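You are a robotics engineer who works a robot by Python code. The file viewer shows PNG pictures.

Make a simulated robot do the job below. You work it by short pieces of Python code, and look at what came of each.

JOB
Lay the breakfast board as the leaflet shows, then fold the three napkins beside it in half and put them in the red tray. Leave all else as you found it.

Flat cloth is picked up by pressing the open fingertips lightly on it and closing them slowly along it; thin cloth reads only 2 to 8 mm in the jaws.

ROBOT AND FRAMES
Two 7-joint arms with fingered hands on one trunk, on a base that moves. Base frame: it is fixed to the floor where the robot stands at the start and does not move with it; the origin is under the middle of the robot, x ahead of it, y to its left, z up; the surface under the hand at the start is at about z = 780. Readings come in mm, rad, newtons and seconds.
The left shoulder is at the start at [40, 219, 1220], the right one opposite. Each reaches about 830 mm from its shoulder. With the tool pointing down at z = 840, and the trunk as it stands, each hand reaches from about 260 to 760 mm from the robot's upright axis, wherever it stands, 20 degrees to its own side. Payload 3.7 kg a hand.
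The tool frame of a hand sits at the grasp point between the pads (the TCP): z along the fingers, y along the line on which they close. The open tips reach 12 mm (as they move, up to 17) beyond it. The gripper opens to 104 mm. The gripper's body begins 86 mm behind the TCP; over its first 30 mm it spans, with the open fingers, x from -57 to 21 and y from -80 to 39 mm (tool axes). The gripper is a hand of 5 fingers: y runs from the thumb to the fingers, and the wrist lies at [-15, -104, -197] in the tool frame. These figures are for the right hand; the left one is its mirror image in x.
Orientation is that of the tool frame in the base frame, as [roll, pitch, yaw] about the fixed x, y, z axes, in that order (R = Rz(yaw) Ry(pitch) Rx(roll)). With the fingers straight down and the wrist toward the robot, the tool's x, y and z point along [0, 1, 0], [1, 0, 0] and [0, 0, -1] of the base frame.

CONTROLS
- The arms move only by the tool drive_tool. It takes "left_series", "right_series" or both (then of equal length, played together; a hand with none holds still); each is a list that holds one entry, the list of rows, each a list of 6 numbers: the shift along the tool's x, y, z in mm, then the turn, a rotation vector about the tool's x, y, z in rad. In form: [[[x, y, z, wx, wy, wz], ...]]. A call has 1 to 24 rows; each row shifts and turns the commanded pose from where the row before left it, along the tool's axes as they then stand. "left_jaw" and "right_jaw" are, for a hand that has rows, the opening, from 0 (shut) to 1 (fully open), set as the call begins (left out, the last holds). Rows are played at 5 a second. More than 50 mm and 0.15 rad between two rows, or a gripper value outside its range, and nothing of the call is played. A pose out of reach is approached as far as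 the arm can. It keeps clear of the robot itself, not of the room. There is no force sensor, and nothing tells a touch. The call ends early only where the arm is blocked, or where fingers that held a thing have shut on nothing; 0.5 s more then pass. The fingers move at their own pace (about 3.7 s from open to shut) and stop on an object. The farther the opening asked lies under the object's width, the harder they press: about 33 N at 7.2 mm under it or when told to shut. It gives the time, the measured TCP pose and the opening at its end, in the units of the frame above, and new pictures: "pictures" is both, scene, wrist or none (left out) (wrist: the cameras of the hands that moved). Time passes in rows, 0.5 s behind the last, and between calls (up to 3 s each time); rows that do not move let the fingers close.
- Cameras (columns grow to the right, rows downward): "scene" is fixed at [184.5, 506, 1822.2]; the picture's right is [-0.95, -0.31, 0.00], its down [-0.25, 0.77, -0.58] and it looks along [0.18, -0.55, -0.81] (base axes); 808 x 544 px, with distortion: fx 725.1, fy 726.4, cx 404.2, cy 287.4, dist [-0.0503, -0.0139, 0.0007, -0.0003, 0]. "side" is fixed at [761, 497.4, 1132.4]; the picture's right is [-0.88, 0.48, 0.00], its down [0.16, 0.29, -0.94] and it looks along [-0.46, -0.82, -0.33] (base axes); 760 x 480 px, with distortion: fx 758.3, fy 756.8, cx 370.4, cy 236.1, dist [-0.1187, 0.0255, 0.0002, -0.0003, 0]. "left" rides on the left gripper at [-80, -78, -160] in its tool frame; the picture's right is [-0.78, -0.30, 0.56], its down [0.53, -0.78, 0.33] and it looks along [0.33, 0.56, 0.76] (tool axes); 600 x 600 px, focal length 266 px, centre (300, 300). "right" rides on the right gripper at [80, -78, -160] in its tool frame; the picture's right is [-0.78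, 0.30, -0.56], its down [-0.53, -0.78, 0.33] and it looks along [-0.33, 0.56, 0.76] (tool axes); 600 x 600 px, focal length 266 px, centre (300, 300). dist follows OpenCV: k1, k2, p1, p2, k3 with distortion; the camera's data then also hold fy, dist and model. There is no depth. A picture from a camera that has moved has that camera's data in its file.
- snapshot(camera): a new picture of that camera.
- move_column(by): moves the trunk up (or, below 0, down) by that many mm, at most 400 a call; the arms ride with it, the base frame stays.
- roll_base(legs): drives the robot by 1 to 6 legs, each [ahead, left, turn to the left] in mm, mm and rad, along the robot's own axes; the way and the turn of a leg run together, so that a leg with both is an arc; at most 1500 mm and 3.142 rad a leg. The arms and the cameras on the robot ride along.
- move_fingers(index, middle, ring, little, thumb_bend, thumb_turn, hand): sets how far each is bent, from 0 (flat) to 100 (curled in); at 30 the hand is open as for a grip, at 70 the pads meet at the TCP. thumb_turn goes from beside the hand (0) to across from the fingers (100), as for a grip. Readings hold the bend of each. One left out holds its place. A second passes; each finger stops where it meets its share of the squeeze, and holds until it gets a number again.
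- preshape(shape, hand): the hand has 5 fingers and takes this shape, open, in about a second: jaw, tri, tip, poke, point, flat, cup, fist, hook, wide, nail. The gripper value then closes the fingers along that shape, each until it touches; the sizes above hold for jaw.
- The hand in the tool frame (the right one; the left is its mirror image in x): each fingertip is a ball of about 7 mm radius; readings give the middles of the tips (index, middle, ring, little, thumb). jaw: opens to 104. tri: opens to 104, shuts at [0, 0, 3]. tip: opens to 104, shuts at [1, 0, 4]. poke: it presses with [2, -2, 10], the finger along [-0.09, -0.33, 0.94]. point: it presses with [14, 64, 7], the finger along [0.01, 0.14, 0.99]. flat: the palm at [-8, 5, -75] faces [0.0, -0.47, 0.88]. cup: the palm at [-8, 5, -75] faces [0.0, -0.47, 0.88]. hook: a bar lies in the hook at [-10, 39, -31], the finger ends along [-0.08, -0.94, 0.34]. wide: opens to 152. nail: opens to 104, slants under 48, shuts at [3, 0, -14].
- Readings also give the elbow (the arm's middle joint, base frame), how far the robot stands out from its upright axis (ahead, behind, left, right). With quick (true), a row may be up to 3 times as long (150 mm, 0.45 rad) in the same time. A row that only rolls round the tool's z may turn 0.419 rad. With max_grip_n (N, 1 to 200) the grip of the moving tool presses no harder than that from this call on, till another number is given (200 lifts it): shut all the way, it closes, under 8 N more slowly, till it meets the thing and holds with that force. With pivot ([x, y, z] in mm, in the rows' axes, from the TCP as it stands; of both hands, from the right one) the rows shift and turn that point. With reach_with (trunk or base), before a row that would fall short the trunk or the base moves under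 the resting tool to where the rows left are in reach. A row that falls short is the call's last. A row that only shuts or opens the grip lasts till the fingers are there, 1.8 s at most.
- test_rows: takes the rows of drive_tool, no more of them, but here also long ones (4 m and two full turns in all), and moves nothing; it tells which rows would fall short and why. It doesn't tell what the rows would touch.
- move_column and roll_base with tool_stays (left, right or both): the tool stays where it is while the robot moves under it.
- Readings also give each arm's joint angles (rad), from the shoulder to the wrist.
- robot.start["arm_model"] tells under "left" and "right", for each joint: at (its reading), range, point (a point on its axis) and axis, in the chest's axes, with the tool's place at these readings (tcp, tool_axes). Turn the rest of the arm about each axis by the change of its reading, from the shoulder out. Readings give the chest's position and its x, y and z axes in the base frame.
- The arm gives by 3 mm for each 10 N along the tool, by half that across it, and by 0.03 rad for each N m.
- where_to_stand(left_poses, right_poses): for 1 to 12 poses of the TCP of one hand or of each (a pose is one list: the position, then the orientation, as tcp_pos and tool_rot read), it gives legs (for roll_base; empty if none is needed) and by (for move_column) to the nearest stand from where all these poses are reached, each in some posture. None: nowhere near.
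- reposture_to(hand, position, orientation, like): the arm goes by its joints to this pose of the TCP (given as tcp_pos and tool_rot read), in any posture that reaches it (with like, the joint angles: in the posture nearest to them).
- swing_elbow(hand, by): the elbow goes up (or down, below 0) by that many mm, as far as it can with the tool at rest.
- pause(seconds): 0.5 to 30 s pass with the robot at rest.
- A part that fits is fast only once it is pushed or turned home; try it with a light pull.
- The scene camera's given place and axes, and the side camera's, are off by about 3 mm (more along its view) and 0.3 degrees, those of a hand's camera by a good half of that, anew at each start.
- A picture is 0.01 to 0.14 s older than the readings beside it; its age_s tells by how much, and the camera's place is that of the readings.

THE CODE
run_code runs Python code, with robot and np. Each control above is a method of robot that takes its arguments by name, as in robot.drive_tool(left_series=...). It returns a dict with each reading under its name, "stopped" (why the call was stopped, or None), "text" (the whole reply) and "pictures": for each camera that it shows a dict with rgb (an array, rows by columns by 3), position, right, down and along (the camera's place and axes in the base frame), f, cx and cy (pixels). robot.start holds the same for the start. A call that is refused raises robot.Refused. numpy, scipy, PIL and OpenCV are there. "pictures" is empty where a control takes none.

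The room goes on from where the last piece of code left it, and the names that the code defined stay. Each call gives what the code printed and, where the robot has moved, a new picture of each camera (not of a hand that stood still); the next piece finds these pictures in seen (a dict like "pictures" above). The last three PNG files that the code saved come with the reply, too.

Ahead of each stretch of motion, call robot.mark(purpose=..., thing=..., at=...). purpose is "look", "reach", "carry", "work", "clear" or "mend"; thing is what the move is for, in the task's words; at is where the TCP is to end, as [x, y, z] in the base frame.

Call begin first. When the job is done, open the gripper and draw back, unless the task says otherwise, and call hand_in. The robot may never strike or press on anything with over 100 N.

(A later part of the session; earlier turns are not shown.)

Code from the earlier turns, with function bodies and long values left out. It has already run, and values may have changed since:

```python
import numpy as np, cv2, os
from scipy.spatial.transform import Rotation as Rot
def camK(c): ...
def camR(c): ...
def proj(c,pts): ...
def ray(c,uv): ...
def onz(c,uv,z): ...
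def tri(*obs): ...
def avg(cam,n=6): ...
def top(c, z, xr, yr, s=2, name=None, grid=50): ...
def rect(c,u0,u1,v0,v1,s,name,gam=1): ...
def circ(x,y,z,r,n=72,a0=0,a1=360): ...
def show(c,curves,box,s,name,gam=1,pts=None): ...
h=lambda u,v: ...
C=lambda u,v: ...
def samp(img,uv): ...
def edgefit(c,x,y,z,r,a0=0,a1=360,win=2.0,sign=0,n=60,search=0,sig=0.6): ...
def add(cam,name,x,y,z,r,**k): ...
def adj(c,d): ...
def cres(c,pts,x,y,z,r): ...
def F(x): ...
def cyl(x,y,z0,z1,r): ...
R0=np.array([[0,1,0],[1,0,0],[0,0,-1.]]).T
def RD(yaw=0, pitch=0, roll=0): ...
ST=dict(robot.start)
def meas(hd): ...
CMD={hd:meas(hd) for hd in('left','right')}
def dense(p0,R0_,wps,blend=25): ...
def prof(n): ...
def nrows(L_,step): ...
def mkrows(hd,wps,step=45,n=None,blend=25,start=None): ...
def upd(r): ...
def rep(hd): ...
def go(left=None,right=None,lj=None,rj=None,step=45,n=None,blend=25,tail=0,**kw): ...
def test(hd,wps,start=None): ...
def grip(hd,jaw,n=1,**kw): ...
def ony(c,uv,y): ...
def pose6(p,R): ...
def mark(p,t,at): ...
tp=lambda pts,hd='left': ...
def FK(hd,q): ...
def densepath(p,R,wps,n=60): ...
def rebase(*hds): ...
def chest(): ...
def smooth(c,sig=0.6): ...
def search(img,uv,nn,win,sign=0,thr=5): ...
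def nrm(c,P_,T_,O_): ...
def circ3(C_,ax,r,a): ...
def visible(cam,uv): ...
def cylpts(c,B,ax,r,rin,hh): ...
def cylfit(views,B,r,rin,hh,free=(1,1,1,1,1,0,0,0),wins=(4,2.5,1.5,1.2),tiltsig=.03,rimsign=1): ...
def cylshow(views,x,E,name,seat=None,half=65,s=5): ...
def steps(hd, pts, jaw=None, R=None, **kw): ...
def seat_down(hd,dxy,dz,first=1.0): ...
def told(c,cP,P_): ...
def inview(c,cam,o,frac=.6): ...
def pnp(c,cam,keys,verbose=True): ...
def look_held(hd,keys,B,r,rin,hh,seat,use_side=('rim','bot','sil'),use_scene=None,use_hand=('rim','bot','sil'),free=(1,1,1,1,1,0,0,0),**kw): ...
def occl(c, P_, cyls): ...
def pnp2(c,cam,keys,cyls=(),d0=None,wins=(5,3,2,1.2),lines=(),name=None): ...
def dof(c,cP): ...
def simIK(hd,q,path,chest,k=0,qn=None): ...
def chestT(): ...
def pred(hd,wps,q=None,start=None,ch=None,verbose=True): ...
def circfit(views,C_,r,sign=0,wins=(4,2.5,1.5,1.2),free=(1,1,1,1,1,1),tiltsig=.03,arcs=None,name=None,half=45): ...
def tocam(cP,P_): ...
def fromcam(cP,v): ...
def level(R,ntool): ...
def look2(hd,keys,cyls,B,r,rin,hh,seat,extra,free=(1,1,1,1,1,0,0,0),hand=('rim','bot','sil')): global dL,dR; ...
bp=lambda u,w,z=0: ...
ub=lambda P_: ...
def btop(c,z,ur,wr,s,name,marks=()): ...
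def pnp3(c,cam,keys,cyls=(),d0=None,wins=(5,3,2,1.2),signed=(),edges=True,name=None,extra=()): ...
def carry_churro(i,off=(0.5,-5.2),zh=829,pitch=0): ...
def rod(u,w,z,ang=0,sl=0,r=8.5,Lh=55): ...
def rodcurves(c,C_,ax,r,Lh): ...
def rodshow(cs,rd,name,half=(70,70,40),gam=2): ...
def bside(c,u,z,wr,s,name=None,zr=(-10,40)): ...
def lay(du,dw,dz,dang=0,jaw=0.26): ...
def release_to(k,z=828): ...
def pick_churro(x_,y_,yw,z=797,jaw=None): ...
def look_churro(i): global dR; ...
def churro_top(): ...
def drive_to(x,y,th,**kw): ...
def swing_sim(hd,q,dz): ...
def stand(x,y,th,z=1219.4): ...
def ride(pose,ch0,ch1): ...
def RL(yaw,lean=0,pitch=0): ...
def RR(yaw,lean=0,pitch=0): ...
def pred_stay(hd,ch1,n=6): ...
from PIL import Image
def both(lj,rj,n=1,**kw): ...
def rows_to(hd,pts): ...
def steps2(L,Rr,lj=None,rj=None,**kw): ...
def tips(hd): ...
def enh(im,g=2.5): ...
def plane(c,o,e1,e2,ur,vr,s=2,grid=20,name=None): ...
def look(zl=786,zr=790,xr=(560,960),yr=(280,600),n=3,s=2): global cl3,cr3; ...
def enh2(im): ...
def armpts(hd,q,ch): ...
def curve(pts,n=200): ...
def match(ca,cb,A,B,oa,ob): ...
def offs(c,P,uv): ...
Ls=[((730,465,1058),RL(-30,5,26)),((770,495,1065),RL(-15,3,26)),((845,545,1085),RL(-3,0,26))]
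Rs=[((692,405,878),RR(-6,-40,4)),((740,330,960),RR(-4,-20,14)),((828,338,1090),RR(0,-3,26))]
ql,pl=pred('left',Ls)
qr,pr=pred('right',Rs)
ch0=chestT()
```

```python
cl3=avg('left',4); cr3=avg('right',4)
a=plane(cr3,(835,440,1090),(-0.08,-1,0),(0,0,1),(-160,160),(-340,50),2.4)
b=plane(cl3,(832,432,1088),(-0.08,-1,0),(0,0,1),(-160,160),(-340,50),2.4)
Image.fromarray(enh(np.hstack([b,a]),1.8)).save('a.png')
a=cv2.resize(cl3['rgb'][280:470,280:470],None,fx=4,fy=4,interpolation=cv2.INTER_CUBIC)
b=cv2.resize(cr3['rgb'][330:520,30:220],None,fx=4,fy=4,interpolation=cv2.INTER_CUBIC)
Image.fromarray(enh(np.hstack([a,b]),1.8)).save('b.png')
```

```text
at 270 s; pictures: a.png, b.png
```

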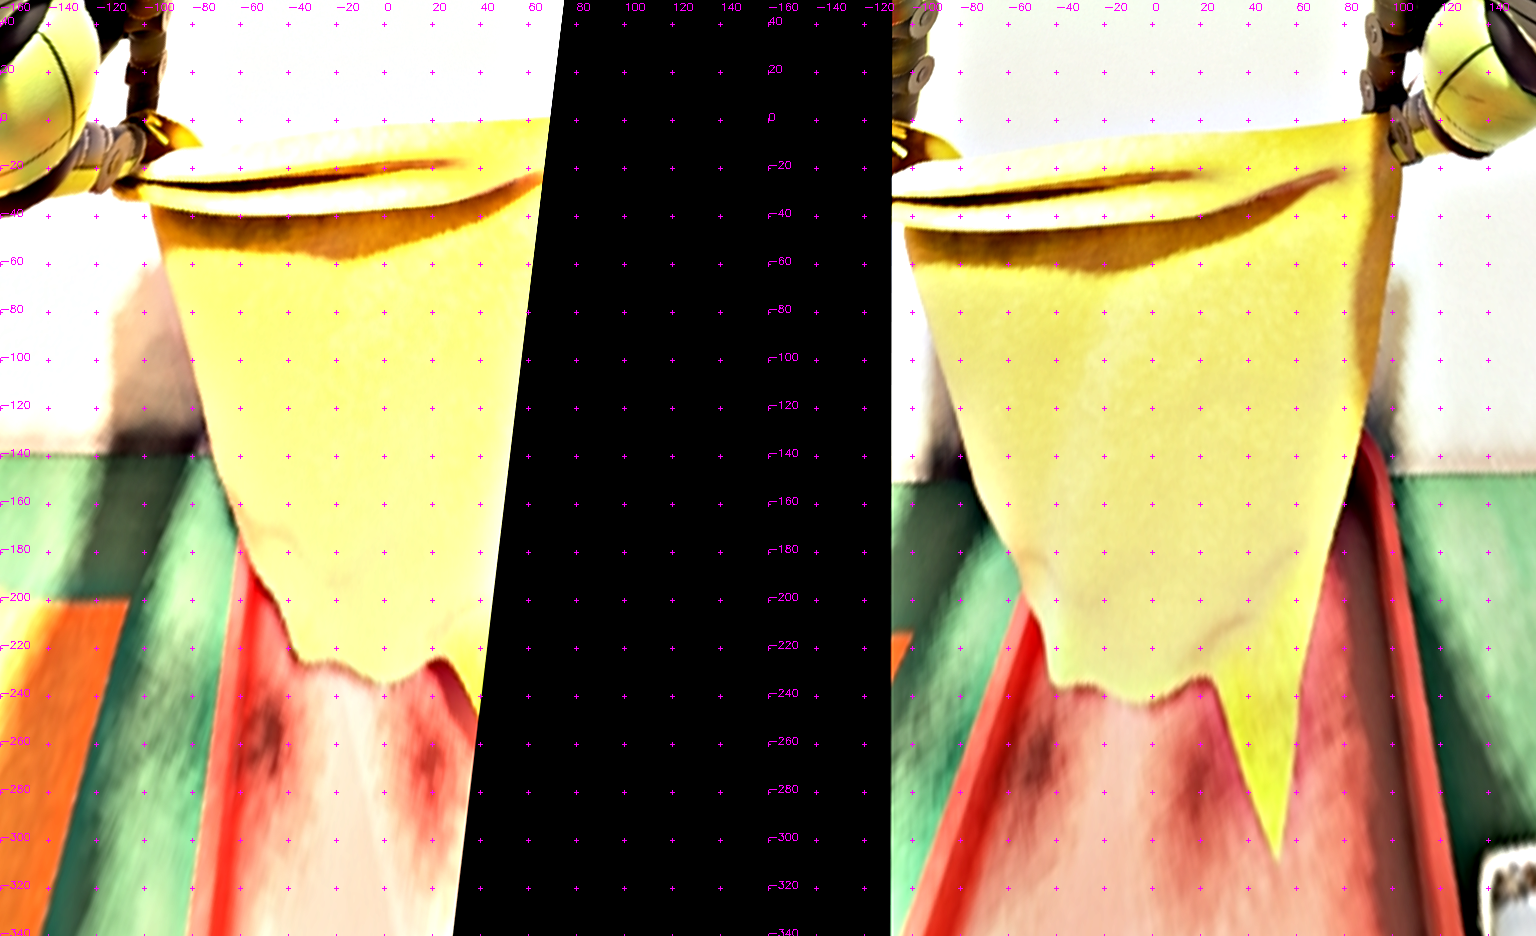

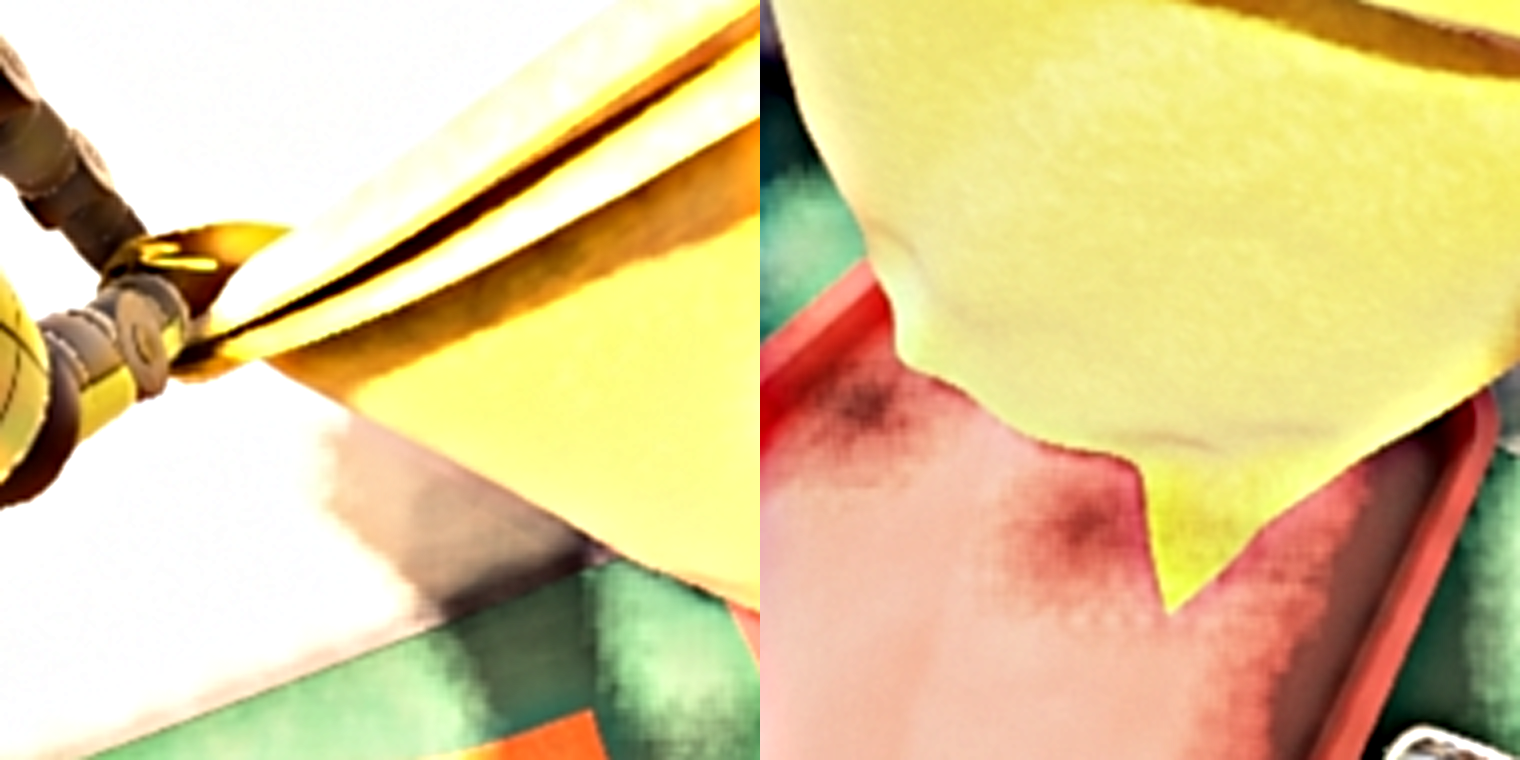

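```python
rebase()
mark('mend','yellow napkin',(305,335,810))
r=go(left=[((832,549,1060),RL(0,0,25)),((812,552,1035),RL(2,0,24))],right=[((816,344,1065),RR(0,-8,25)),((796,347,1040),RR(0,-8,24))],n=4,blend=10)
drive_to(-40,402,0.21); tips('right'); print(ST['left_width'],ST['left_elbow'],ST['right_elbow'])
```

```text
left t 271.0 pos [ 811.1  553.3 1034.1] err [-0.9  1.3 -0.9] [-0.002  0.     0.002] w 9.0 q [1.065, 0.335, -1.054, 1.691, 0.253, -1.262, 0.941] stop None
right t 271.0 pos [ 796.   346.9 1039.6] err [ 0.  -0.1 -0.4] [-0.003 -0.003 -0.001] w 0.0 q [0.579, 0.438, -0.452, 2.107, 0.056, -1.517, 0.787] stop None
None [-39.8, 407.5, 0.215] [559.9, 549.1, 1034.5] [542.0, 342.8, 1039.9]
right tool [[6.1, 2.6, 4.9], [-3.9, -3.3, 3.1]] base [[546.1, 349.5, 1037.3], [540.4, 339.4, 1035.2]]
9.0 [201.0, 771.1, 1080.8] [244.0, 113.1, 986.1]
at 273 s; pictures: scene, right, left, side
```

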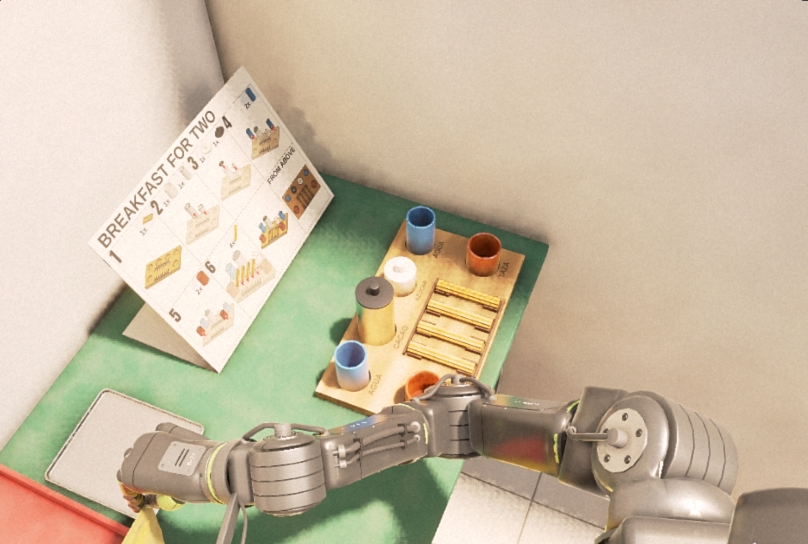

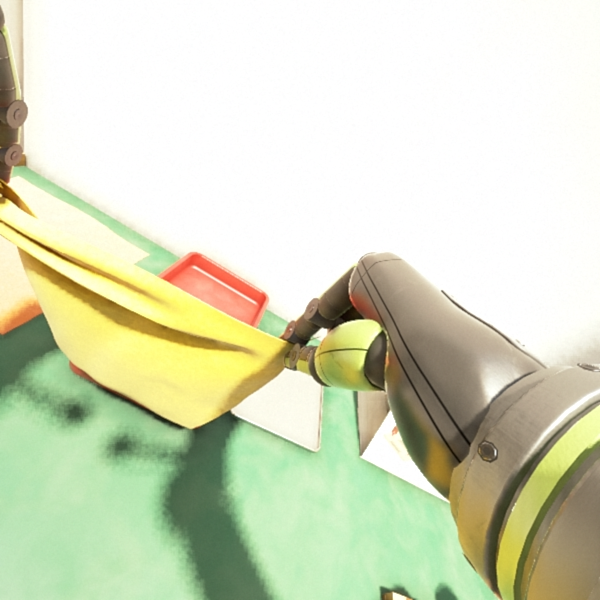

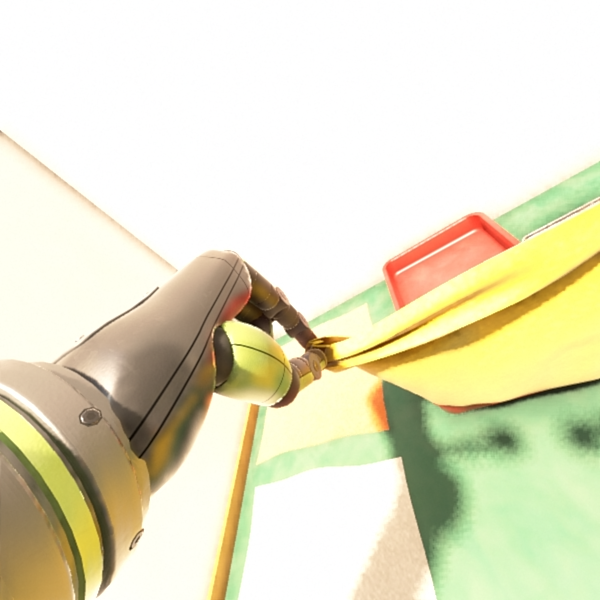

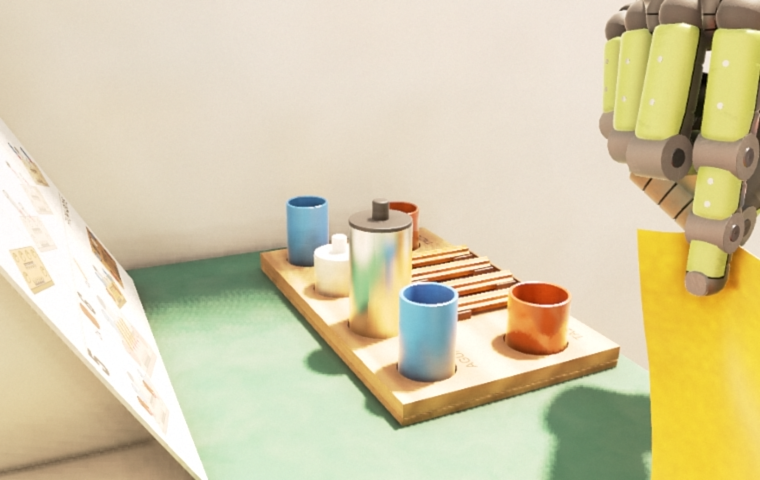

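```python
rebase()
Lw=[((465,548,950),RL(0,0,22)),((385,548,865),RL(-4,0,19)),((336,548,808),RL(-8,0,16))]
Rw=[((447,341,955),RR(0,-6,23)),((367,341,870),RR(2,-4,21)),((318,341,812),RR(4,-2,20))]
r=go(left=Lw,right=Rw,n=11,blend=30); tips('right'); print(ST['left_width'],ST['left_elbow'],ST['right_elbow'])
look(782,785,xr=(240,640),yr=(260,640),s=2)
```

```text
left t 277.3 pos [337.  548.1 808. ] err [1.  0.1 0. ] [ 0.002 -0.001  0.002] w 9.0 q [0.487, 0.686, -1.307, 2.08, -0.194, -1.059, 1.183] stop None
right t 277.3 pos [317.8 341.8 812.5] err [-0.2  0.8  0.5] [ 0.002 -0.     0.004] w 0.0 q [-0.232, 0.536, -0.785, 2.253, -0.691, -1.208, 1.189] stop None
right tool [[6.1, 2.6, 4.9], [-4.4, -3.3, 3.0]] base [[321.4, 348.4, 809.0], [316.1, 337.4, 808.4]]
9.0 [37.0, 835.7, 995.1] [28.9, 43.1, 944.1]
at 277 s; pictures: scene, right, left, side, b.png
```

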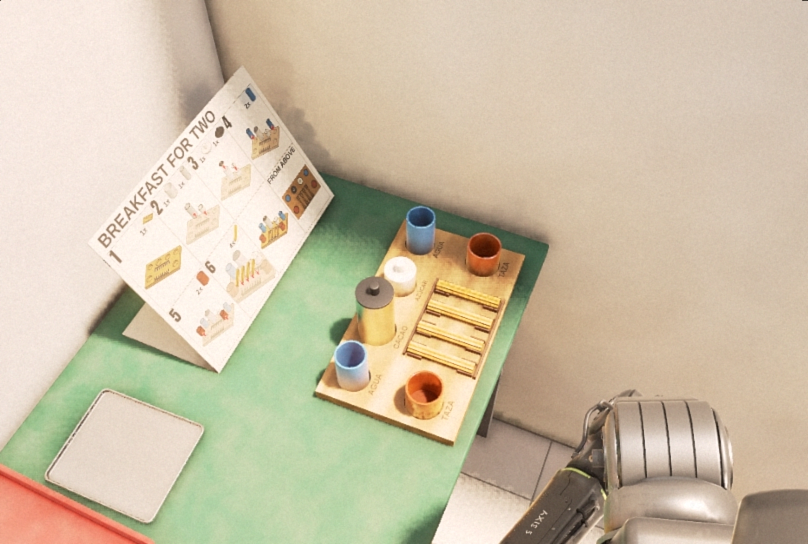

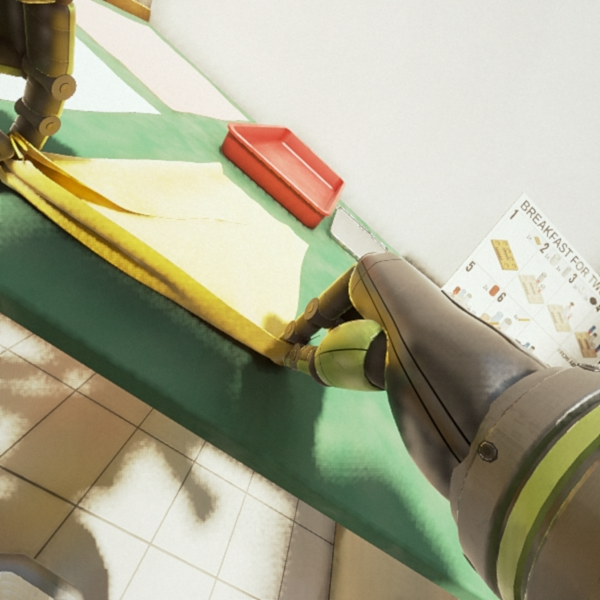

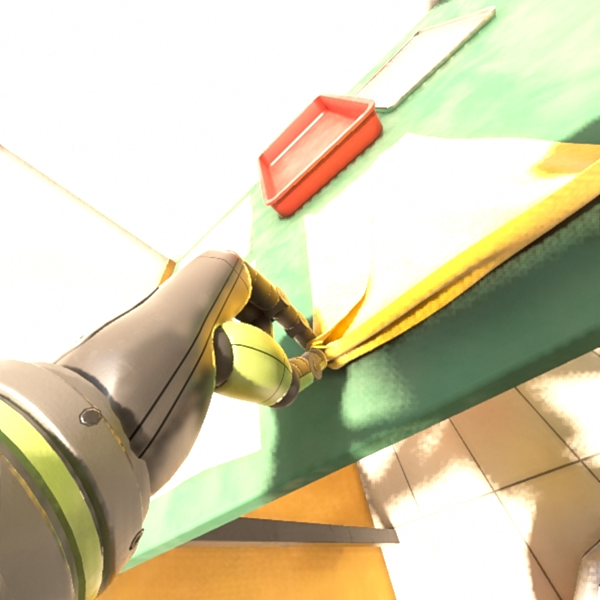

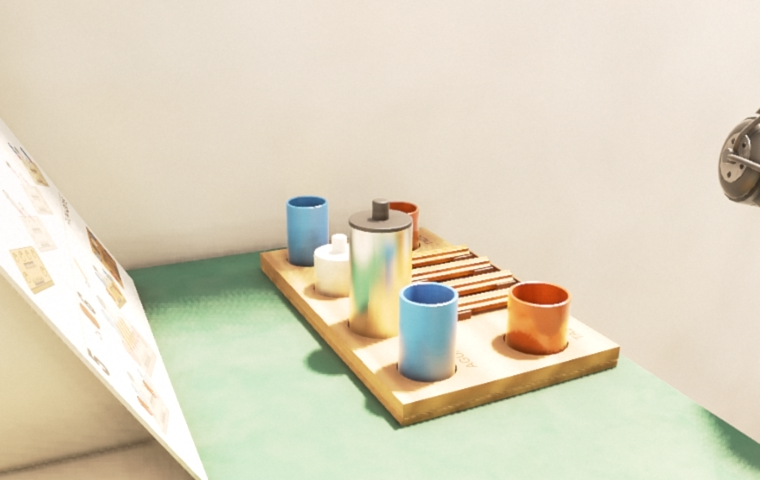

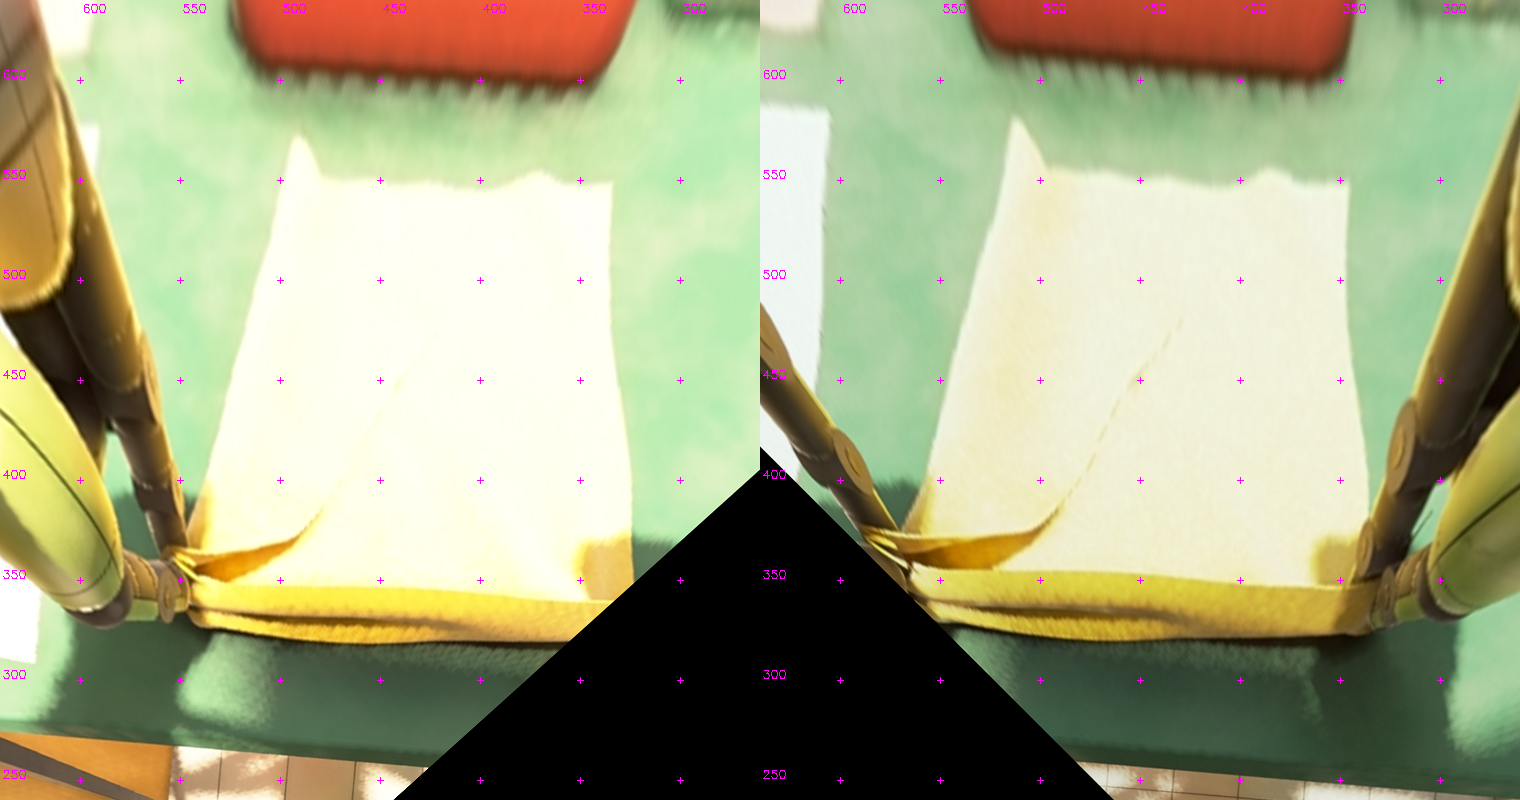

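```python
Lw=[((345,540,860),RL(-15,0,12)),((440,450,870),RL(-55,5,5)),((523,372,830),RL(-86,10,0.9)),((523,372,791),RL(-86,10,0.9))]
q,p=pred('left',Lw); test('left',Lw)
Rw=[((300,341,805),RR(10,0,22)),((315,345,900),RR(45,8,10)),((340,350,1030),RR(80,20,0))]
q2,p2=pred('right',Rw)
q,p=pred('left',[((535,360,900),RL(-90,15)),((560,345,1030),RL(-94,25))],q,p)
ch0=chestT(); ch1=stand(215,420,-0.08)
for hd,q_,p_,W in (('left',q,p,[((862,325,1040),RL(-94,28)),((862,470,900),None),((862,370,800),RL(-94,25))]),('right',q2,p2,[((640,345,1040),RR(86,20)),((640,490,900),None),((640,380,800),RR(86,15))])):
    p1=ride(p_,ch0,ch1); print(hd,p1[0].round()); pred(hd,W,q_,p1,ch1)
```

```text
[345. 540. 860.] q [ 0.67  0.71 -1.3   2.17  0.14 -1.11  1.01] elb [  71.  849. 1025.] ey 836.0 849.0 ez 994.0 margin j4 0.35 res 0.0
[440. 450. 870.] q [ 1.15  0.39 -1.53  1.6   1.01 -0.74  0.11] elb [ 200.  785. 1097.] ey 785.0 849.0 ez 1025.0 margin j4 0.35 res 0.0
[523. 372. 830.] q [ 1.15 -0.19 -1.41  0.57  1.71 -0.89 -1.26] elb [ 245.  612. 1097.] ey 612.0 785.0 ez 1093.0 margin j2 0.22 res 0.0
[523. 372. 791.] q [ 1.1  -0.34 -1.34  0.23  1.78 -0.89 -1.52] elb [ 236.  564. 1093.] ey 564.0 612.0 ez 1090.0 margin j2 0.06 res 0.0
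every row is in reach
left fingertips at the last pose, as now bent (base frame): [[522.0, 365.0, 788.0], [521.0, 375.0, 850.0], [536.0, 378.0, 860.0], [547.0, 381.0, 867.0], [521.0, 381.0, 789.0]]
[300. 341. 805.] q [-0.28  0.59 -0.82  2.24 -0.77 -1.12  1.22] elb [ 21.  26. 955.] ey 26.0 43.0 ez 945.0 margin j4 0.27 res 0.0
[315. 345. 900.] q [ 0.71  1.04 -1.39  2.48  0.11 -1.13  0.98] elb [ 217.  -33. 1089.] ey -33.0 26.0 ez 955.0 margin j4 0.03 res 10.8
[ 340.  350. 1030.] q [ 2.42  0.85 -2.54  2.48  0.91 -0.52  0.65] elb [ 248.    9. 1374.] ey -31.0 22.0 ez 1106.0 margin j3 0.03 res 22.2
[535. 360. 900.] q [ 1.27 -0.14 -1.42  0.73  1.68 -0.92 -1.17] elb [ 257.  628. 1130.] ey 564.0 628.0 ez 1091.0 margin j2 0.06 res 0.0
[ 560.  345. 1030.] q [ 1.47 -0.13 -1.37  0.85  1.67 -0.97 -1.14] elb [ 269.  636. 1192.] ey 628.0 638.0 ez 1130.0 margin j2 0.26 res 0.0
left [ 770.  189. 1030.]
[ 862.  325. 1040.] q [ 1.48  0.17 -1.38  0.98  1.59 -0.9  -0.99] elb [ 588.  646. 1196.] ey 552.0 646.0 ez 1192.0 margin j2 0.28 res 0.0
[862. 470. 900.] q [ 1.2   0.49 -1.35  1.1   1.68 -0.76 -1.33] elb [ 551.  746. 1119.] ey 646.0 746.0 ez 1119.0 margin j2 0.57 res 0.0
[862. 370. 800.] q [ 1.09  0.05 -1.31  0.52  1.75 -0.7  -1.6 ] elb [ 554.  610. 1079.] ey 610.0 746.0 ez 1079.0 margin j2 0.45 res 0.0
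right [ 561.  257. 1030.]
[ 640.  345. 1040.] q [ 2.23  0.56 -2.34  2.07  1.86 -0.3  -0.44] elb [ 450.   26. 1378.] ey -42.0 43.0 ez 1374.0 margin j3 0.03 res 5.2
[640. 490. 900.] q [ 1.66  0.17 -2.11  1.79  0.86 -0.46  0.44] elb [ 547.  139. 1240.] ey 26.0 139.0 ez 1240.0 margin j3 0.06 res 0.0
[640. 380. 800.] q [ 1.53  0.37 -2.31  1.7   0.78 -0.18  0.32] elb [ 527.   75. 1194.] ey 75.0 139.0 ez 1194.0 margin j3 0.25 res 0.0
at 277 s; pictures: scene, side
```

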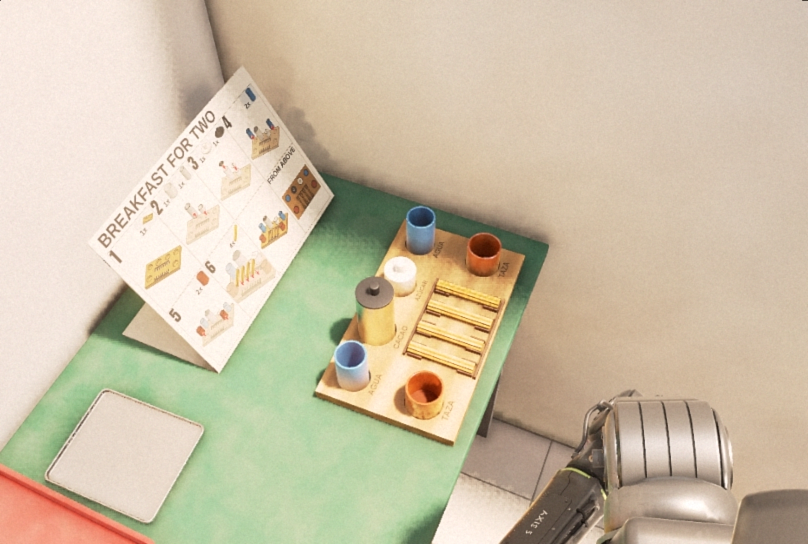

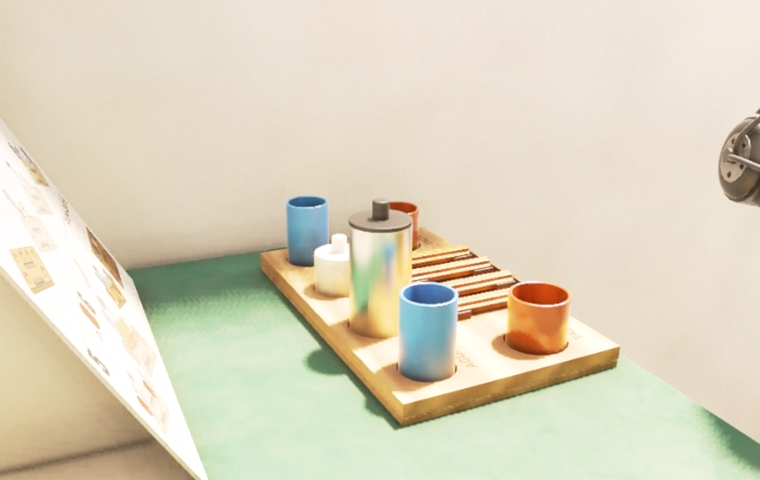

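```python
ch0=chestT(); ch1=stand(-30,410,-0.14)
goal=(np.array([524,372,850.]),RL(-90,10,0.9))
pre=ride(goal,ch1,ch0); print(pre[0].round(),Rot.from_matrix(pre[1]@R0.T).as_euler('zyx',degrees=True).round())
Lw=[((340,548,850),RL(-10,0,14)),((410,555,865),RL(-35,4,8)),pre]
q,p=pred('left',Lw)
print('after'); q,p=pred('left',[((524,372,791),RL(-90,10,0.9)),((560,360,920),RL(-92,15)),((615,330,1040),RL(-94,25))],q,goal,ch1)
q2=pred_stay('right',ch1)
q2,p2=pred('right',[((335,345,860),RR(20,3,16)),((360,348,950),RR(50,12,8)),((392,350,1045),RR(82,22,0))],q2,None,ch1)
ch2=stand(215,420,-0.14)
for hd,q_,p_,W in (('left',q,p,[((862,325,1040),RL(-94,28)),((862,470,900),None),((862,370,800),RL(-94,25))]),('right',q2,p2,[((640,345,1040),RR(86,20)),((640,490,900),None),((640,380,800),RR(86,15))])):
    p1=ride(p_,ch1,ch2); print(hd,p1[0].round()); pred(hd,W,q_,p1,ch2)
```

```text
[494. 562. 850.] [-69. -10.   3.]
[340. 548. 850.] q [ 0.59  0.71 -1.29  2.17 -0.01 -1.14  1.09] elb [  55.  846. 1012.] ey 836.0 846.0 ez 994.0 margin j4 0.34 res 0.0
[410. 555. 865.] q [ 0.98  0.7  -1.42  1.88  0.65 -0.79  0.52] elb [ 121.  859. 1080.] ey 846.0 859.0 ez 1012.0 margin j4 0.34 res 0.0
[494. 562. 850.] q [ 1.2   0.45 -1.54  1.25  1.65 -0.74 -0.85] elb [ 195.  804. 1115.] ey 804.0 859.0 ez 1080.0 margin j4 0.63 res 0.0
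after
[524. 372. 791.] q [ 1.1   0.39 -1.53  1.1   1.68 -0.68 -0.99] elb [ 319.  685. 1083.] ey 685.0 703.0 ez 1083.0 margin j2 0.79 res 0.0
[560. 360. 920.] q [ 1.33  0.41 -1.51  1.22  1.66 -0.82 -0.87] elb [ 341.  690. 1150.] ey 685.0 691.0 ez 1083.0 margin j2 0.79 res 0.0
[ 615.  330. 1040.] q [ 1.51  0.3  -1.44  1.07  1.67 -0.91 -0.96] elb [ 354.  655. 1205.] ey 655.0 690.0 ez 1150.0 margin j2 0.71 res 0.0
stay right [[18.0, 48.0, 939.0], [8.0, 54.0, 935.0], [-2.0, 61.0, 931.0], [-11.0, 67.0, 927.0], [-19.0, 74.0, 924.0], [-27.0, 81.0, 921.0]] [-0.01  0.4  -0.97  2.11 -0.52 -1.09  0.96]
[335. 345. 860.] q [ 0.23  0.46 -0.98  2.22 -0.13 -1.2   0.67] elb [ 36.  52. 939.] ey 52.0 81.0 ez 921.0 margin j4 0.29 res 0.0
[360. 348. 950.] q [ 0.68  0.51 -0.97  2.24  0.56 -1.34  0.22] elb [ 145.   22. 1007.] ey 22.0 52.0 ez 939.0 margin j4 0.25 res 0.0
[ 392.  350. 1045.] q [ 1.06  0.48 -0.93  2.07  1.14 -1.38 -0.37] elb [ 214.   21. 1089.] ey 17.0 22.0 ez 1007.0 margin j4 0.27 res 0.0
left [ 860.  340. 1040.]
[ 862.  325. 1040.] q [ 1.52  0.28 -1.46  1.08  1.62 -0.85 -0.92] elb [ 600.  658. 1205.] ey 658.0 665.0 ez 1205.0 margin j2 0.68 res 0.0
[862. 470. 900.] q [ 1.22  0.6  -1.43  1.19  1.72 -0.7  -1.29] elb [ 562.  757. 1130.] ey 658.0 757.0 ez 1130.0 margin j2 0.68 res 0.0
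[862. 370. 800.] q [ 1.1   0.19 -1.4   0.69  1.77 -0.64 -1.48] elb [ 569.  634. 1080.] ey 634.0 757.0 ez 1080.0 margin j2 0.59 res 0.0
right [ 637.  360. 1045.]
[ 640.  345. 1040.] q [ 1.05  0.52 -0.9   2.01  1.25 -1.37 -0.5 ] elb [ 452.   21. 1090.] ey 21.0 31.0 ez 1089.0 margin j4 0.45 res 0.0
[640. 490. 900.] q [ 0.86  0.16 -1.19  1.74  0.8  -1.14 -0.42] elb [ 460.  131. 1020.] ey 21.0 131.0 ez 1020.0 margin j4 0.50 res 0.0
[640. 380. 800.] q [ 0.73  0.43 -1.18  1.65  1.03 -0.92 -0.74] elb [ 406.   55. 1004.] ey 55.0 131.0 ez 1004.0 margin j2 0.57 res 0.0
at 277 s; pictures: none, as the robot has not moved
```

```python
rebase()
mark('mend','yellow napkin',(524,372,850))
r=steps2([(337,548,806),(337,548,806),(337,548,808),(337,548,815)],None,0.55)
r=go(left=Lw,blend=25); print(ST['left_elbow'])
drive_to(-30,410,-0.14,tool_stays='right'); tips('right'); tips('left'); print(ST['left_elbow'],ST['right_elbow'])
look(782,785,xr=(240,640),yr=(260,640),s=2)
```

```text
left t 278.6 pos [336.3 548.2 814.8] err [-0.7  0.2 -0.2] [-0.    -0.001 -0.001] w 56.9 q [0.492, 0.689, -1.302, 2.103, -0.182, -1.077, 1.175] stop None
left t 281.7 pos [494.1 561.6 849.3] err [-0.2 -0.1 -0.5] [-0.007 -0.001 -0.002] w 56.9 q [1.203, 0.463, -1.539, 1.274, 1.648, -0.73, -0.845] stop None
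[195.1, 807.0, 1115.2]
None [-32.3, 407.4, -0.142] [524.1, 369.6, 849.5] [317.7, 341.0, 812.3]
right tool [[6.1, 2.6, 4.9], [-4.4, -3.3, 3.0]] base [[321.3, 347.5, 808.8], [316.0, 336.6, 808.2]]
left tool [[-0.1, 35.9, 4.6], [0.0, -36.6, 3.1]] base [[524.8, 333.6, 845.8], [524.7, 406.1, 845.6]]
[329.0, 704.1, 1116.2] [-27.0, 81.1, 920.0]
at 285 s; pictures: scene, left, side, b.png
```

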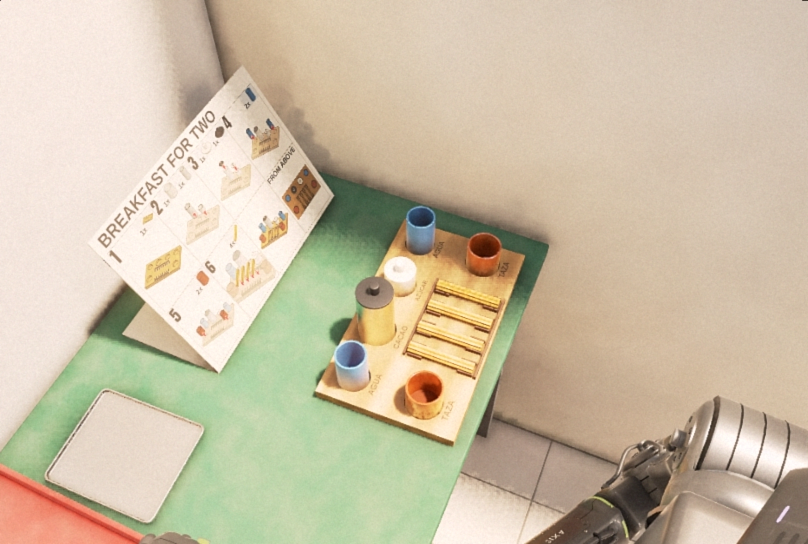

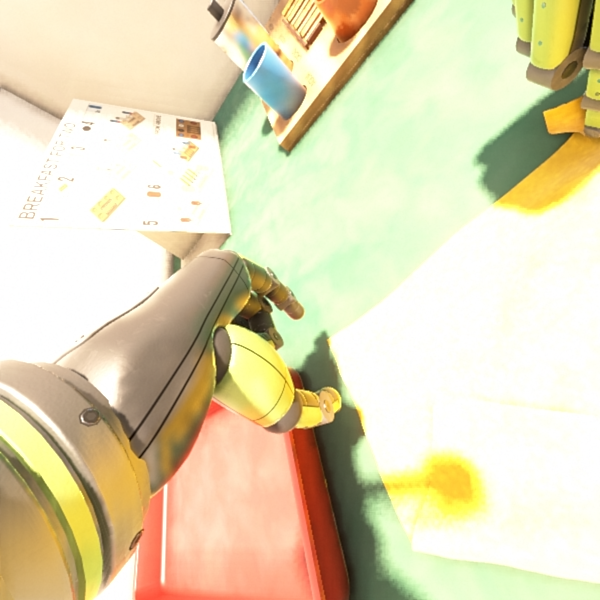

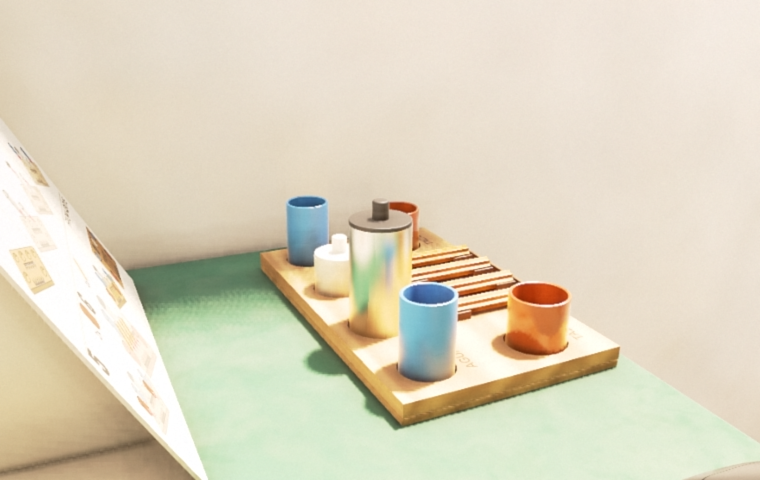

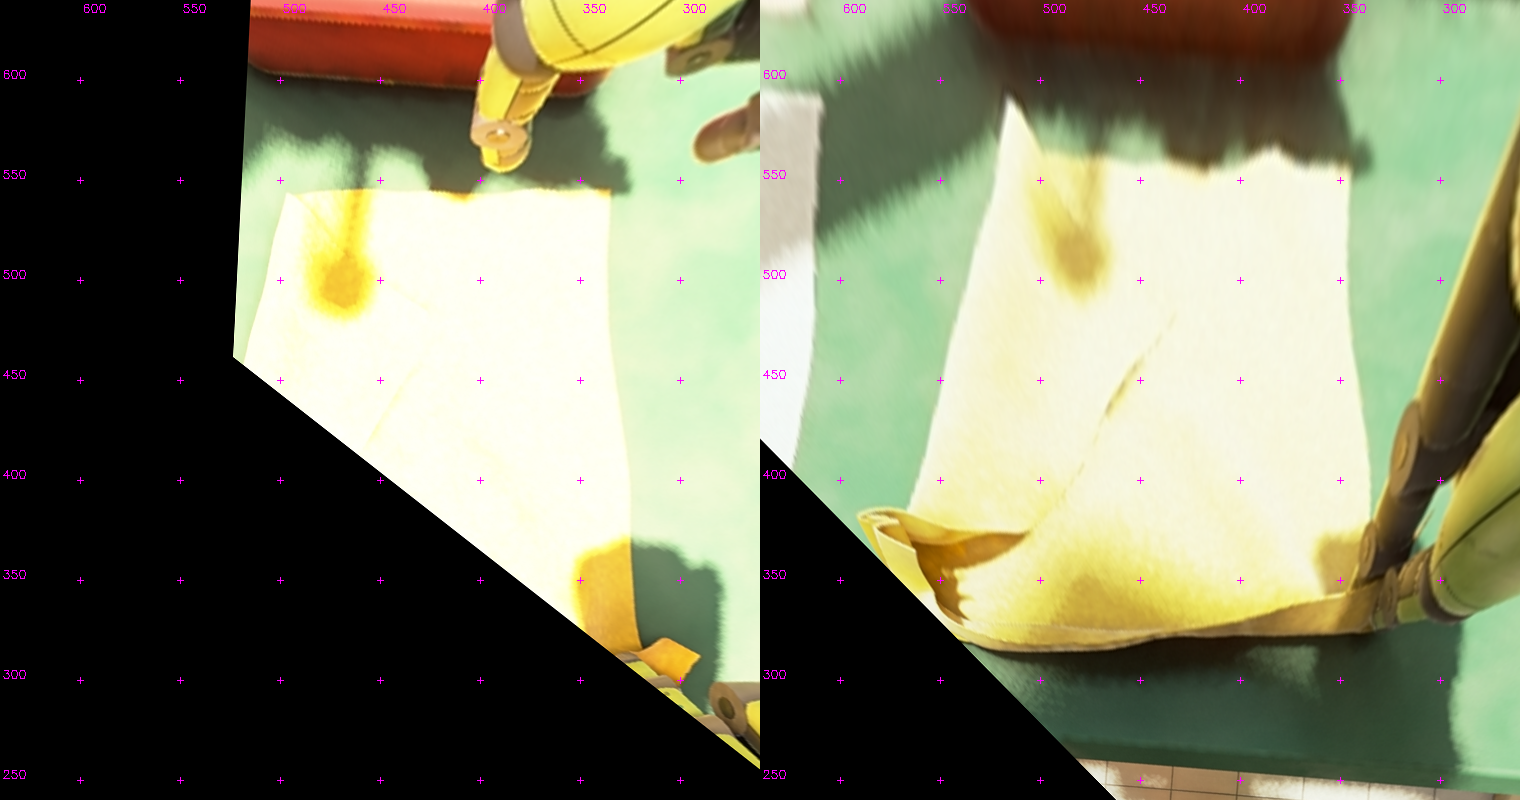

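```python
def settle(hds,want=2.2):
    for it in range(4):
        adjd={}
        for hd in hds:
            e=meas(hd)[0][2]-CMD[hd][0][2]
            if e<want-0.7: adjd[hd]=-(want-max(e,0))
            elif e>want+1.0: adjd[hd]=e-want
        if not adjd: break
        f=lambda hd:[tuple(CMD[hd][0]+[0,0,adjd.get(hd,0)])] if hd in hds else None
        steps2(f('left'),f('right'))
mark('reach','yellow napkin',(523,371,791))
Rc=RL(-90,8,0.9)
r=go(left=[((523,371,805),Rc),((523,371,791),Rc)],n=5,blend=5); settle(['left']); tips('left')
mark('work','yellow napkin',(523,371,791))
r=grip('left',0,n=2,max_grip_n=7); r=grip('left',0,n=2); tips('left')
cl3=avg('left',3)
Image.fromarray(cv2.resize(cl3['rgb'][260:480,200:420],None,fx=4,fy=4,interpolation=cv2.INTER_CUBIC)).save('a.png')
```

```text
left t 286.4 pos [522.7 371.1 792. ] err [-0.3  0.1  1. ] [ 0.003  0.002 -0.002] w 57.2 q [1.093, 0.389, -1.506, 1.103, 1.691, -0.717, -0.997] stop None
left t 286.8 pos [522.6 371.  791.9] err [-0.4  0.   2.1] [ 0.003  0.002 -0.002] w 57.1 q [1.093, 0.389, -1.506, 1.103, 1.691, -0.717, -0.995] stop None
left tool [[0.1, 34.6, 4.0], [0.0, -36.6, 3.1]] base [[523.2, 336.4, 788.4], [523.1, 407.6, 788.4]]
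left t 290.9 pos [524.  372.7 791.9] err [1.  1.7 2.1] [ 0.007 -0.    -0.001] w 3.6 q [1.093, 0.387, -1.506, 1.098, 1.689, -0.721, -0.997] stop None
left t 291.9 pos [523.5 372.2 791.7] err [0.5 1.2 1.9] [ 0.007 -0.    -0.001] w 2.3 q [1.093, 0.387, -1.506, 1.098, 1.689, -0.719, -0.998] stop None
left tool [[-4.1, -7.1, -0.1], [-0.5, -21.0, 1.6]] base [[519.4, 379.3, 791.2], [523.3, 393.2, 789.9]]
at 292 s; pictures: scene, left, side, a.png
```

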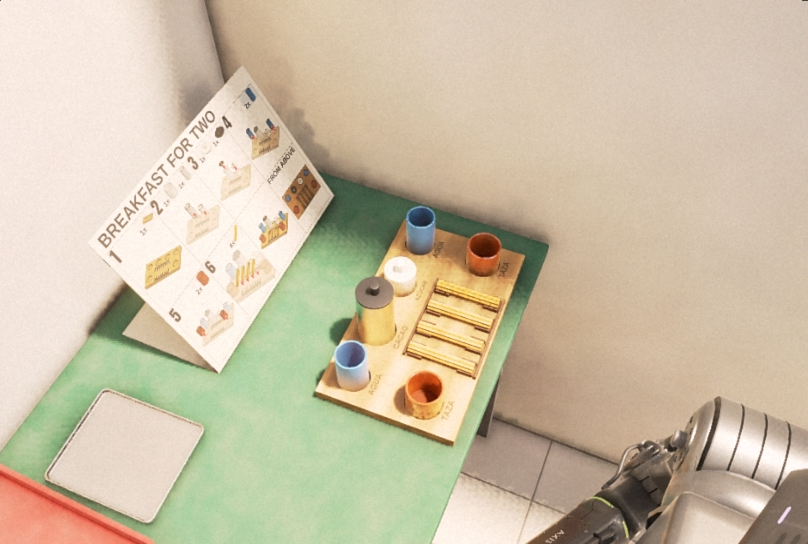

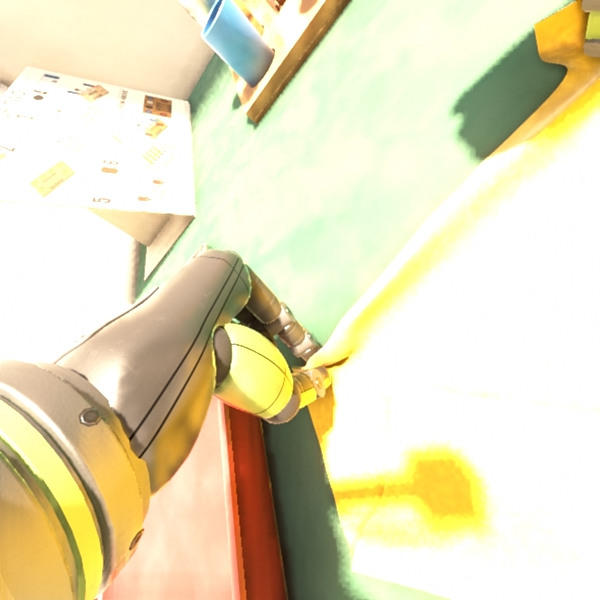

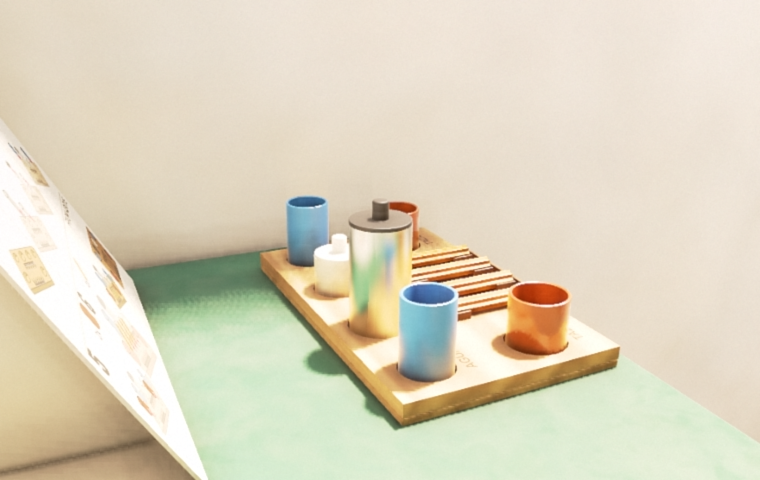

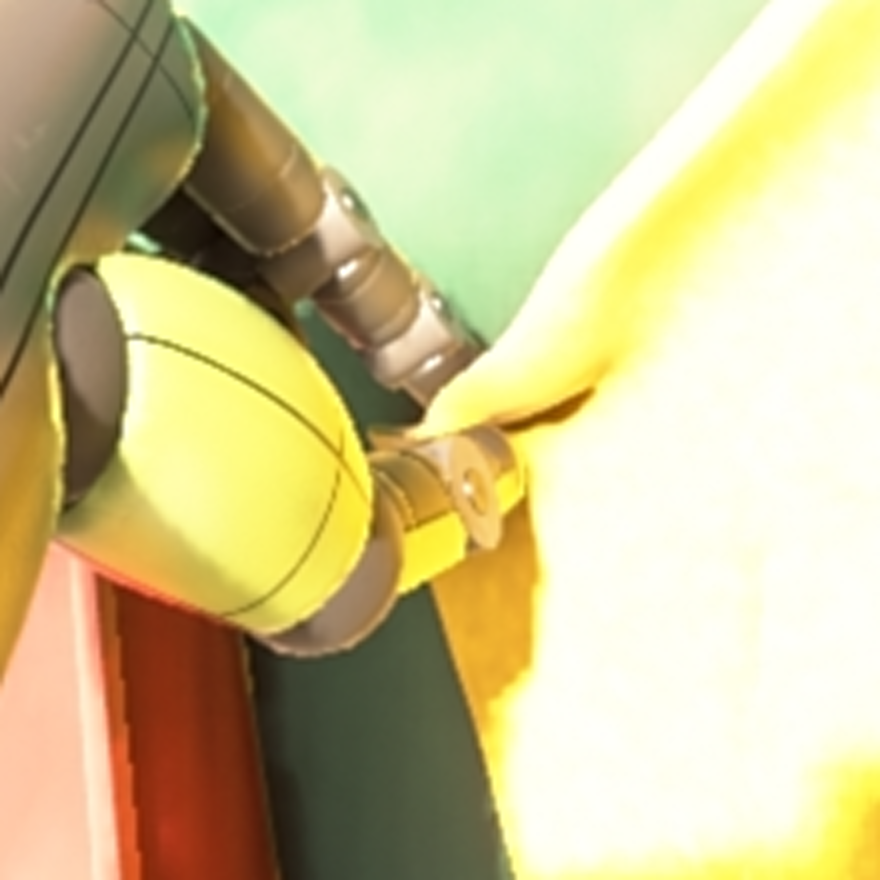

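```python
mark('work','yellow napkin',(610,310,1085))
r=steps2([(523,371,794),(523.5,371,800),(525,370,812)],None,max_grip_n=9); tips('left')
rebase()
Lw=[((545,360,875),RL(-91,12)),((578,338,975),RL(-93,18)),((610,308,1082),RL(-94,25))]
Rw=[((333,345,875),RR(22,3,15)),((360,342,978),RR(52,12,8)),((390,336,1087),RR(84,22,0))]
r=go(left=Lw,right=Rw,blend=40); tips('left'); tips('right'); print(ST['left_elbow'],ST['right_elbow'])
cl3=avg('left',3); cr3=avg('right',3)
```

```text
left t 293.6 pos [525.5 369.2 812.8] err [ 0.5 -0.8  0.8] [ 0.001  0.002 -0.002] w 2.0 q [1.126, 0.405, -1.499, 1.145, 1.677, -0.745, -0.949] stop None
left tool [[-2.2, -6.8, 0.3], [-0.1, -20.2, 2.5]] base [[523.4, 376.0, 812.1], [525.8, 389.4, 810.0]]
left t 297.4 pos [ 608.7  308.7 1082.1] err [-1.3  0.7  0.1] [0.002 0.    0.005] w 0.3 q [1.585, 0.278, -1.415, 1.094, 1.649, -0.969, -0.864] stop None
right t 297.4 pos [ 389.2  336.3 1087.6] err [-0.8  0.3  0.6] [0.004 0.005 0.001] w 0.0 q [1.117, 0.468, -0.826, 2.075, 1.253, -1.487, -0.384] stop None
left tool [[-2.9, -4.0, 2.1], [-0.2, -18.0, 3.0]] base [[607.2, 312.8, 1079.0], [611.0, 326.6, 1079.3]]
right tool [[5.9, 1.8, 4.1], [-6.4, -2.0, 1.6]] base [[385.4, 338.5, 1081.6], [395.5, 333.6, 1088.5]]
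[358.2, 642.9, 1227.8] [224.9, 19.0, 1105.9]
at 298 s; pictures: scene, right, left, side
```

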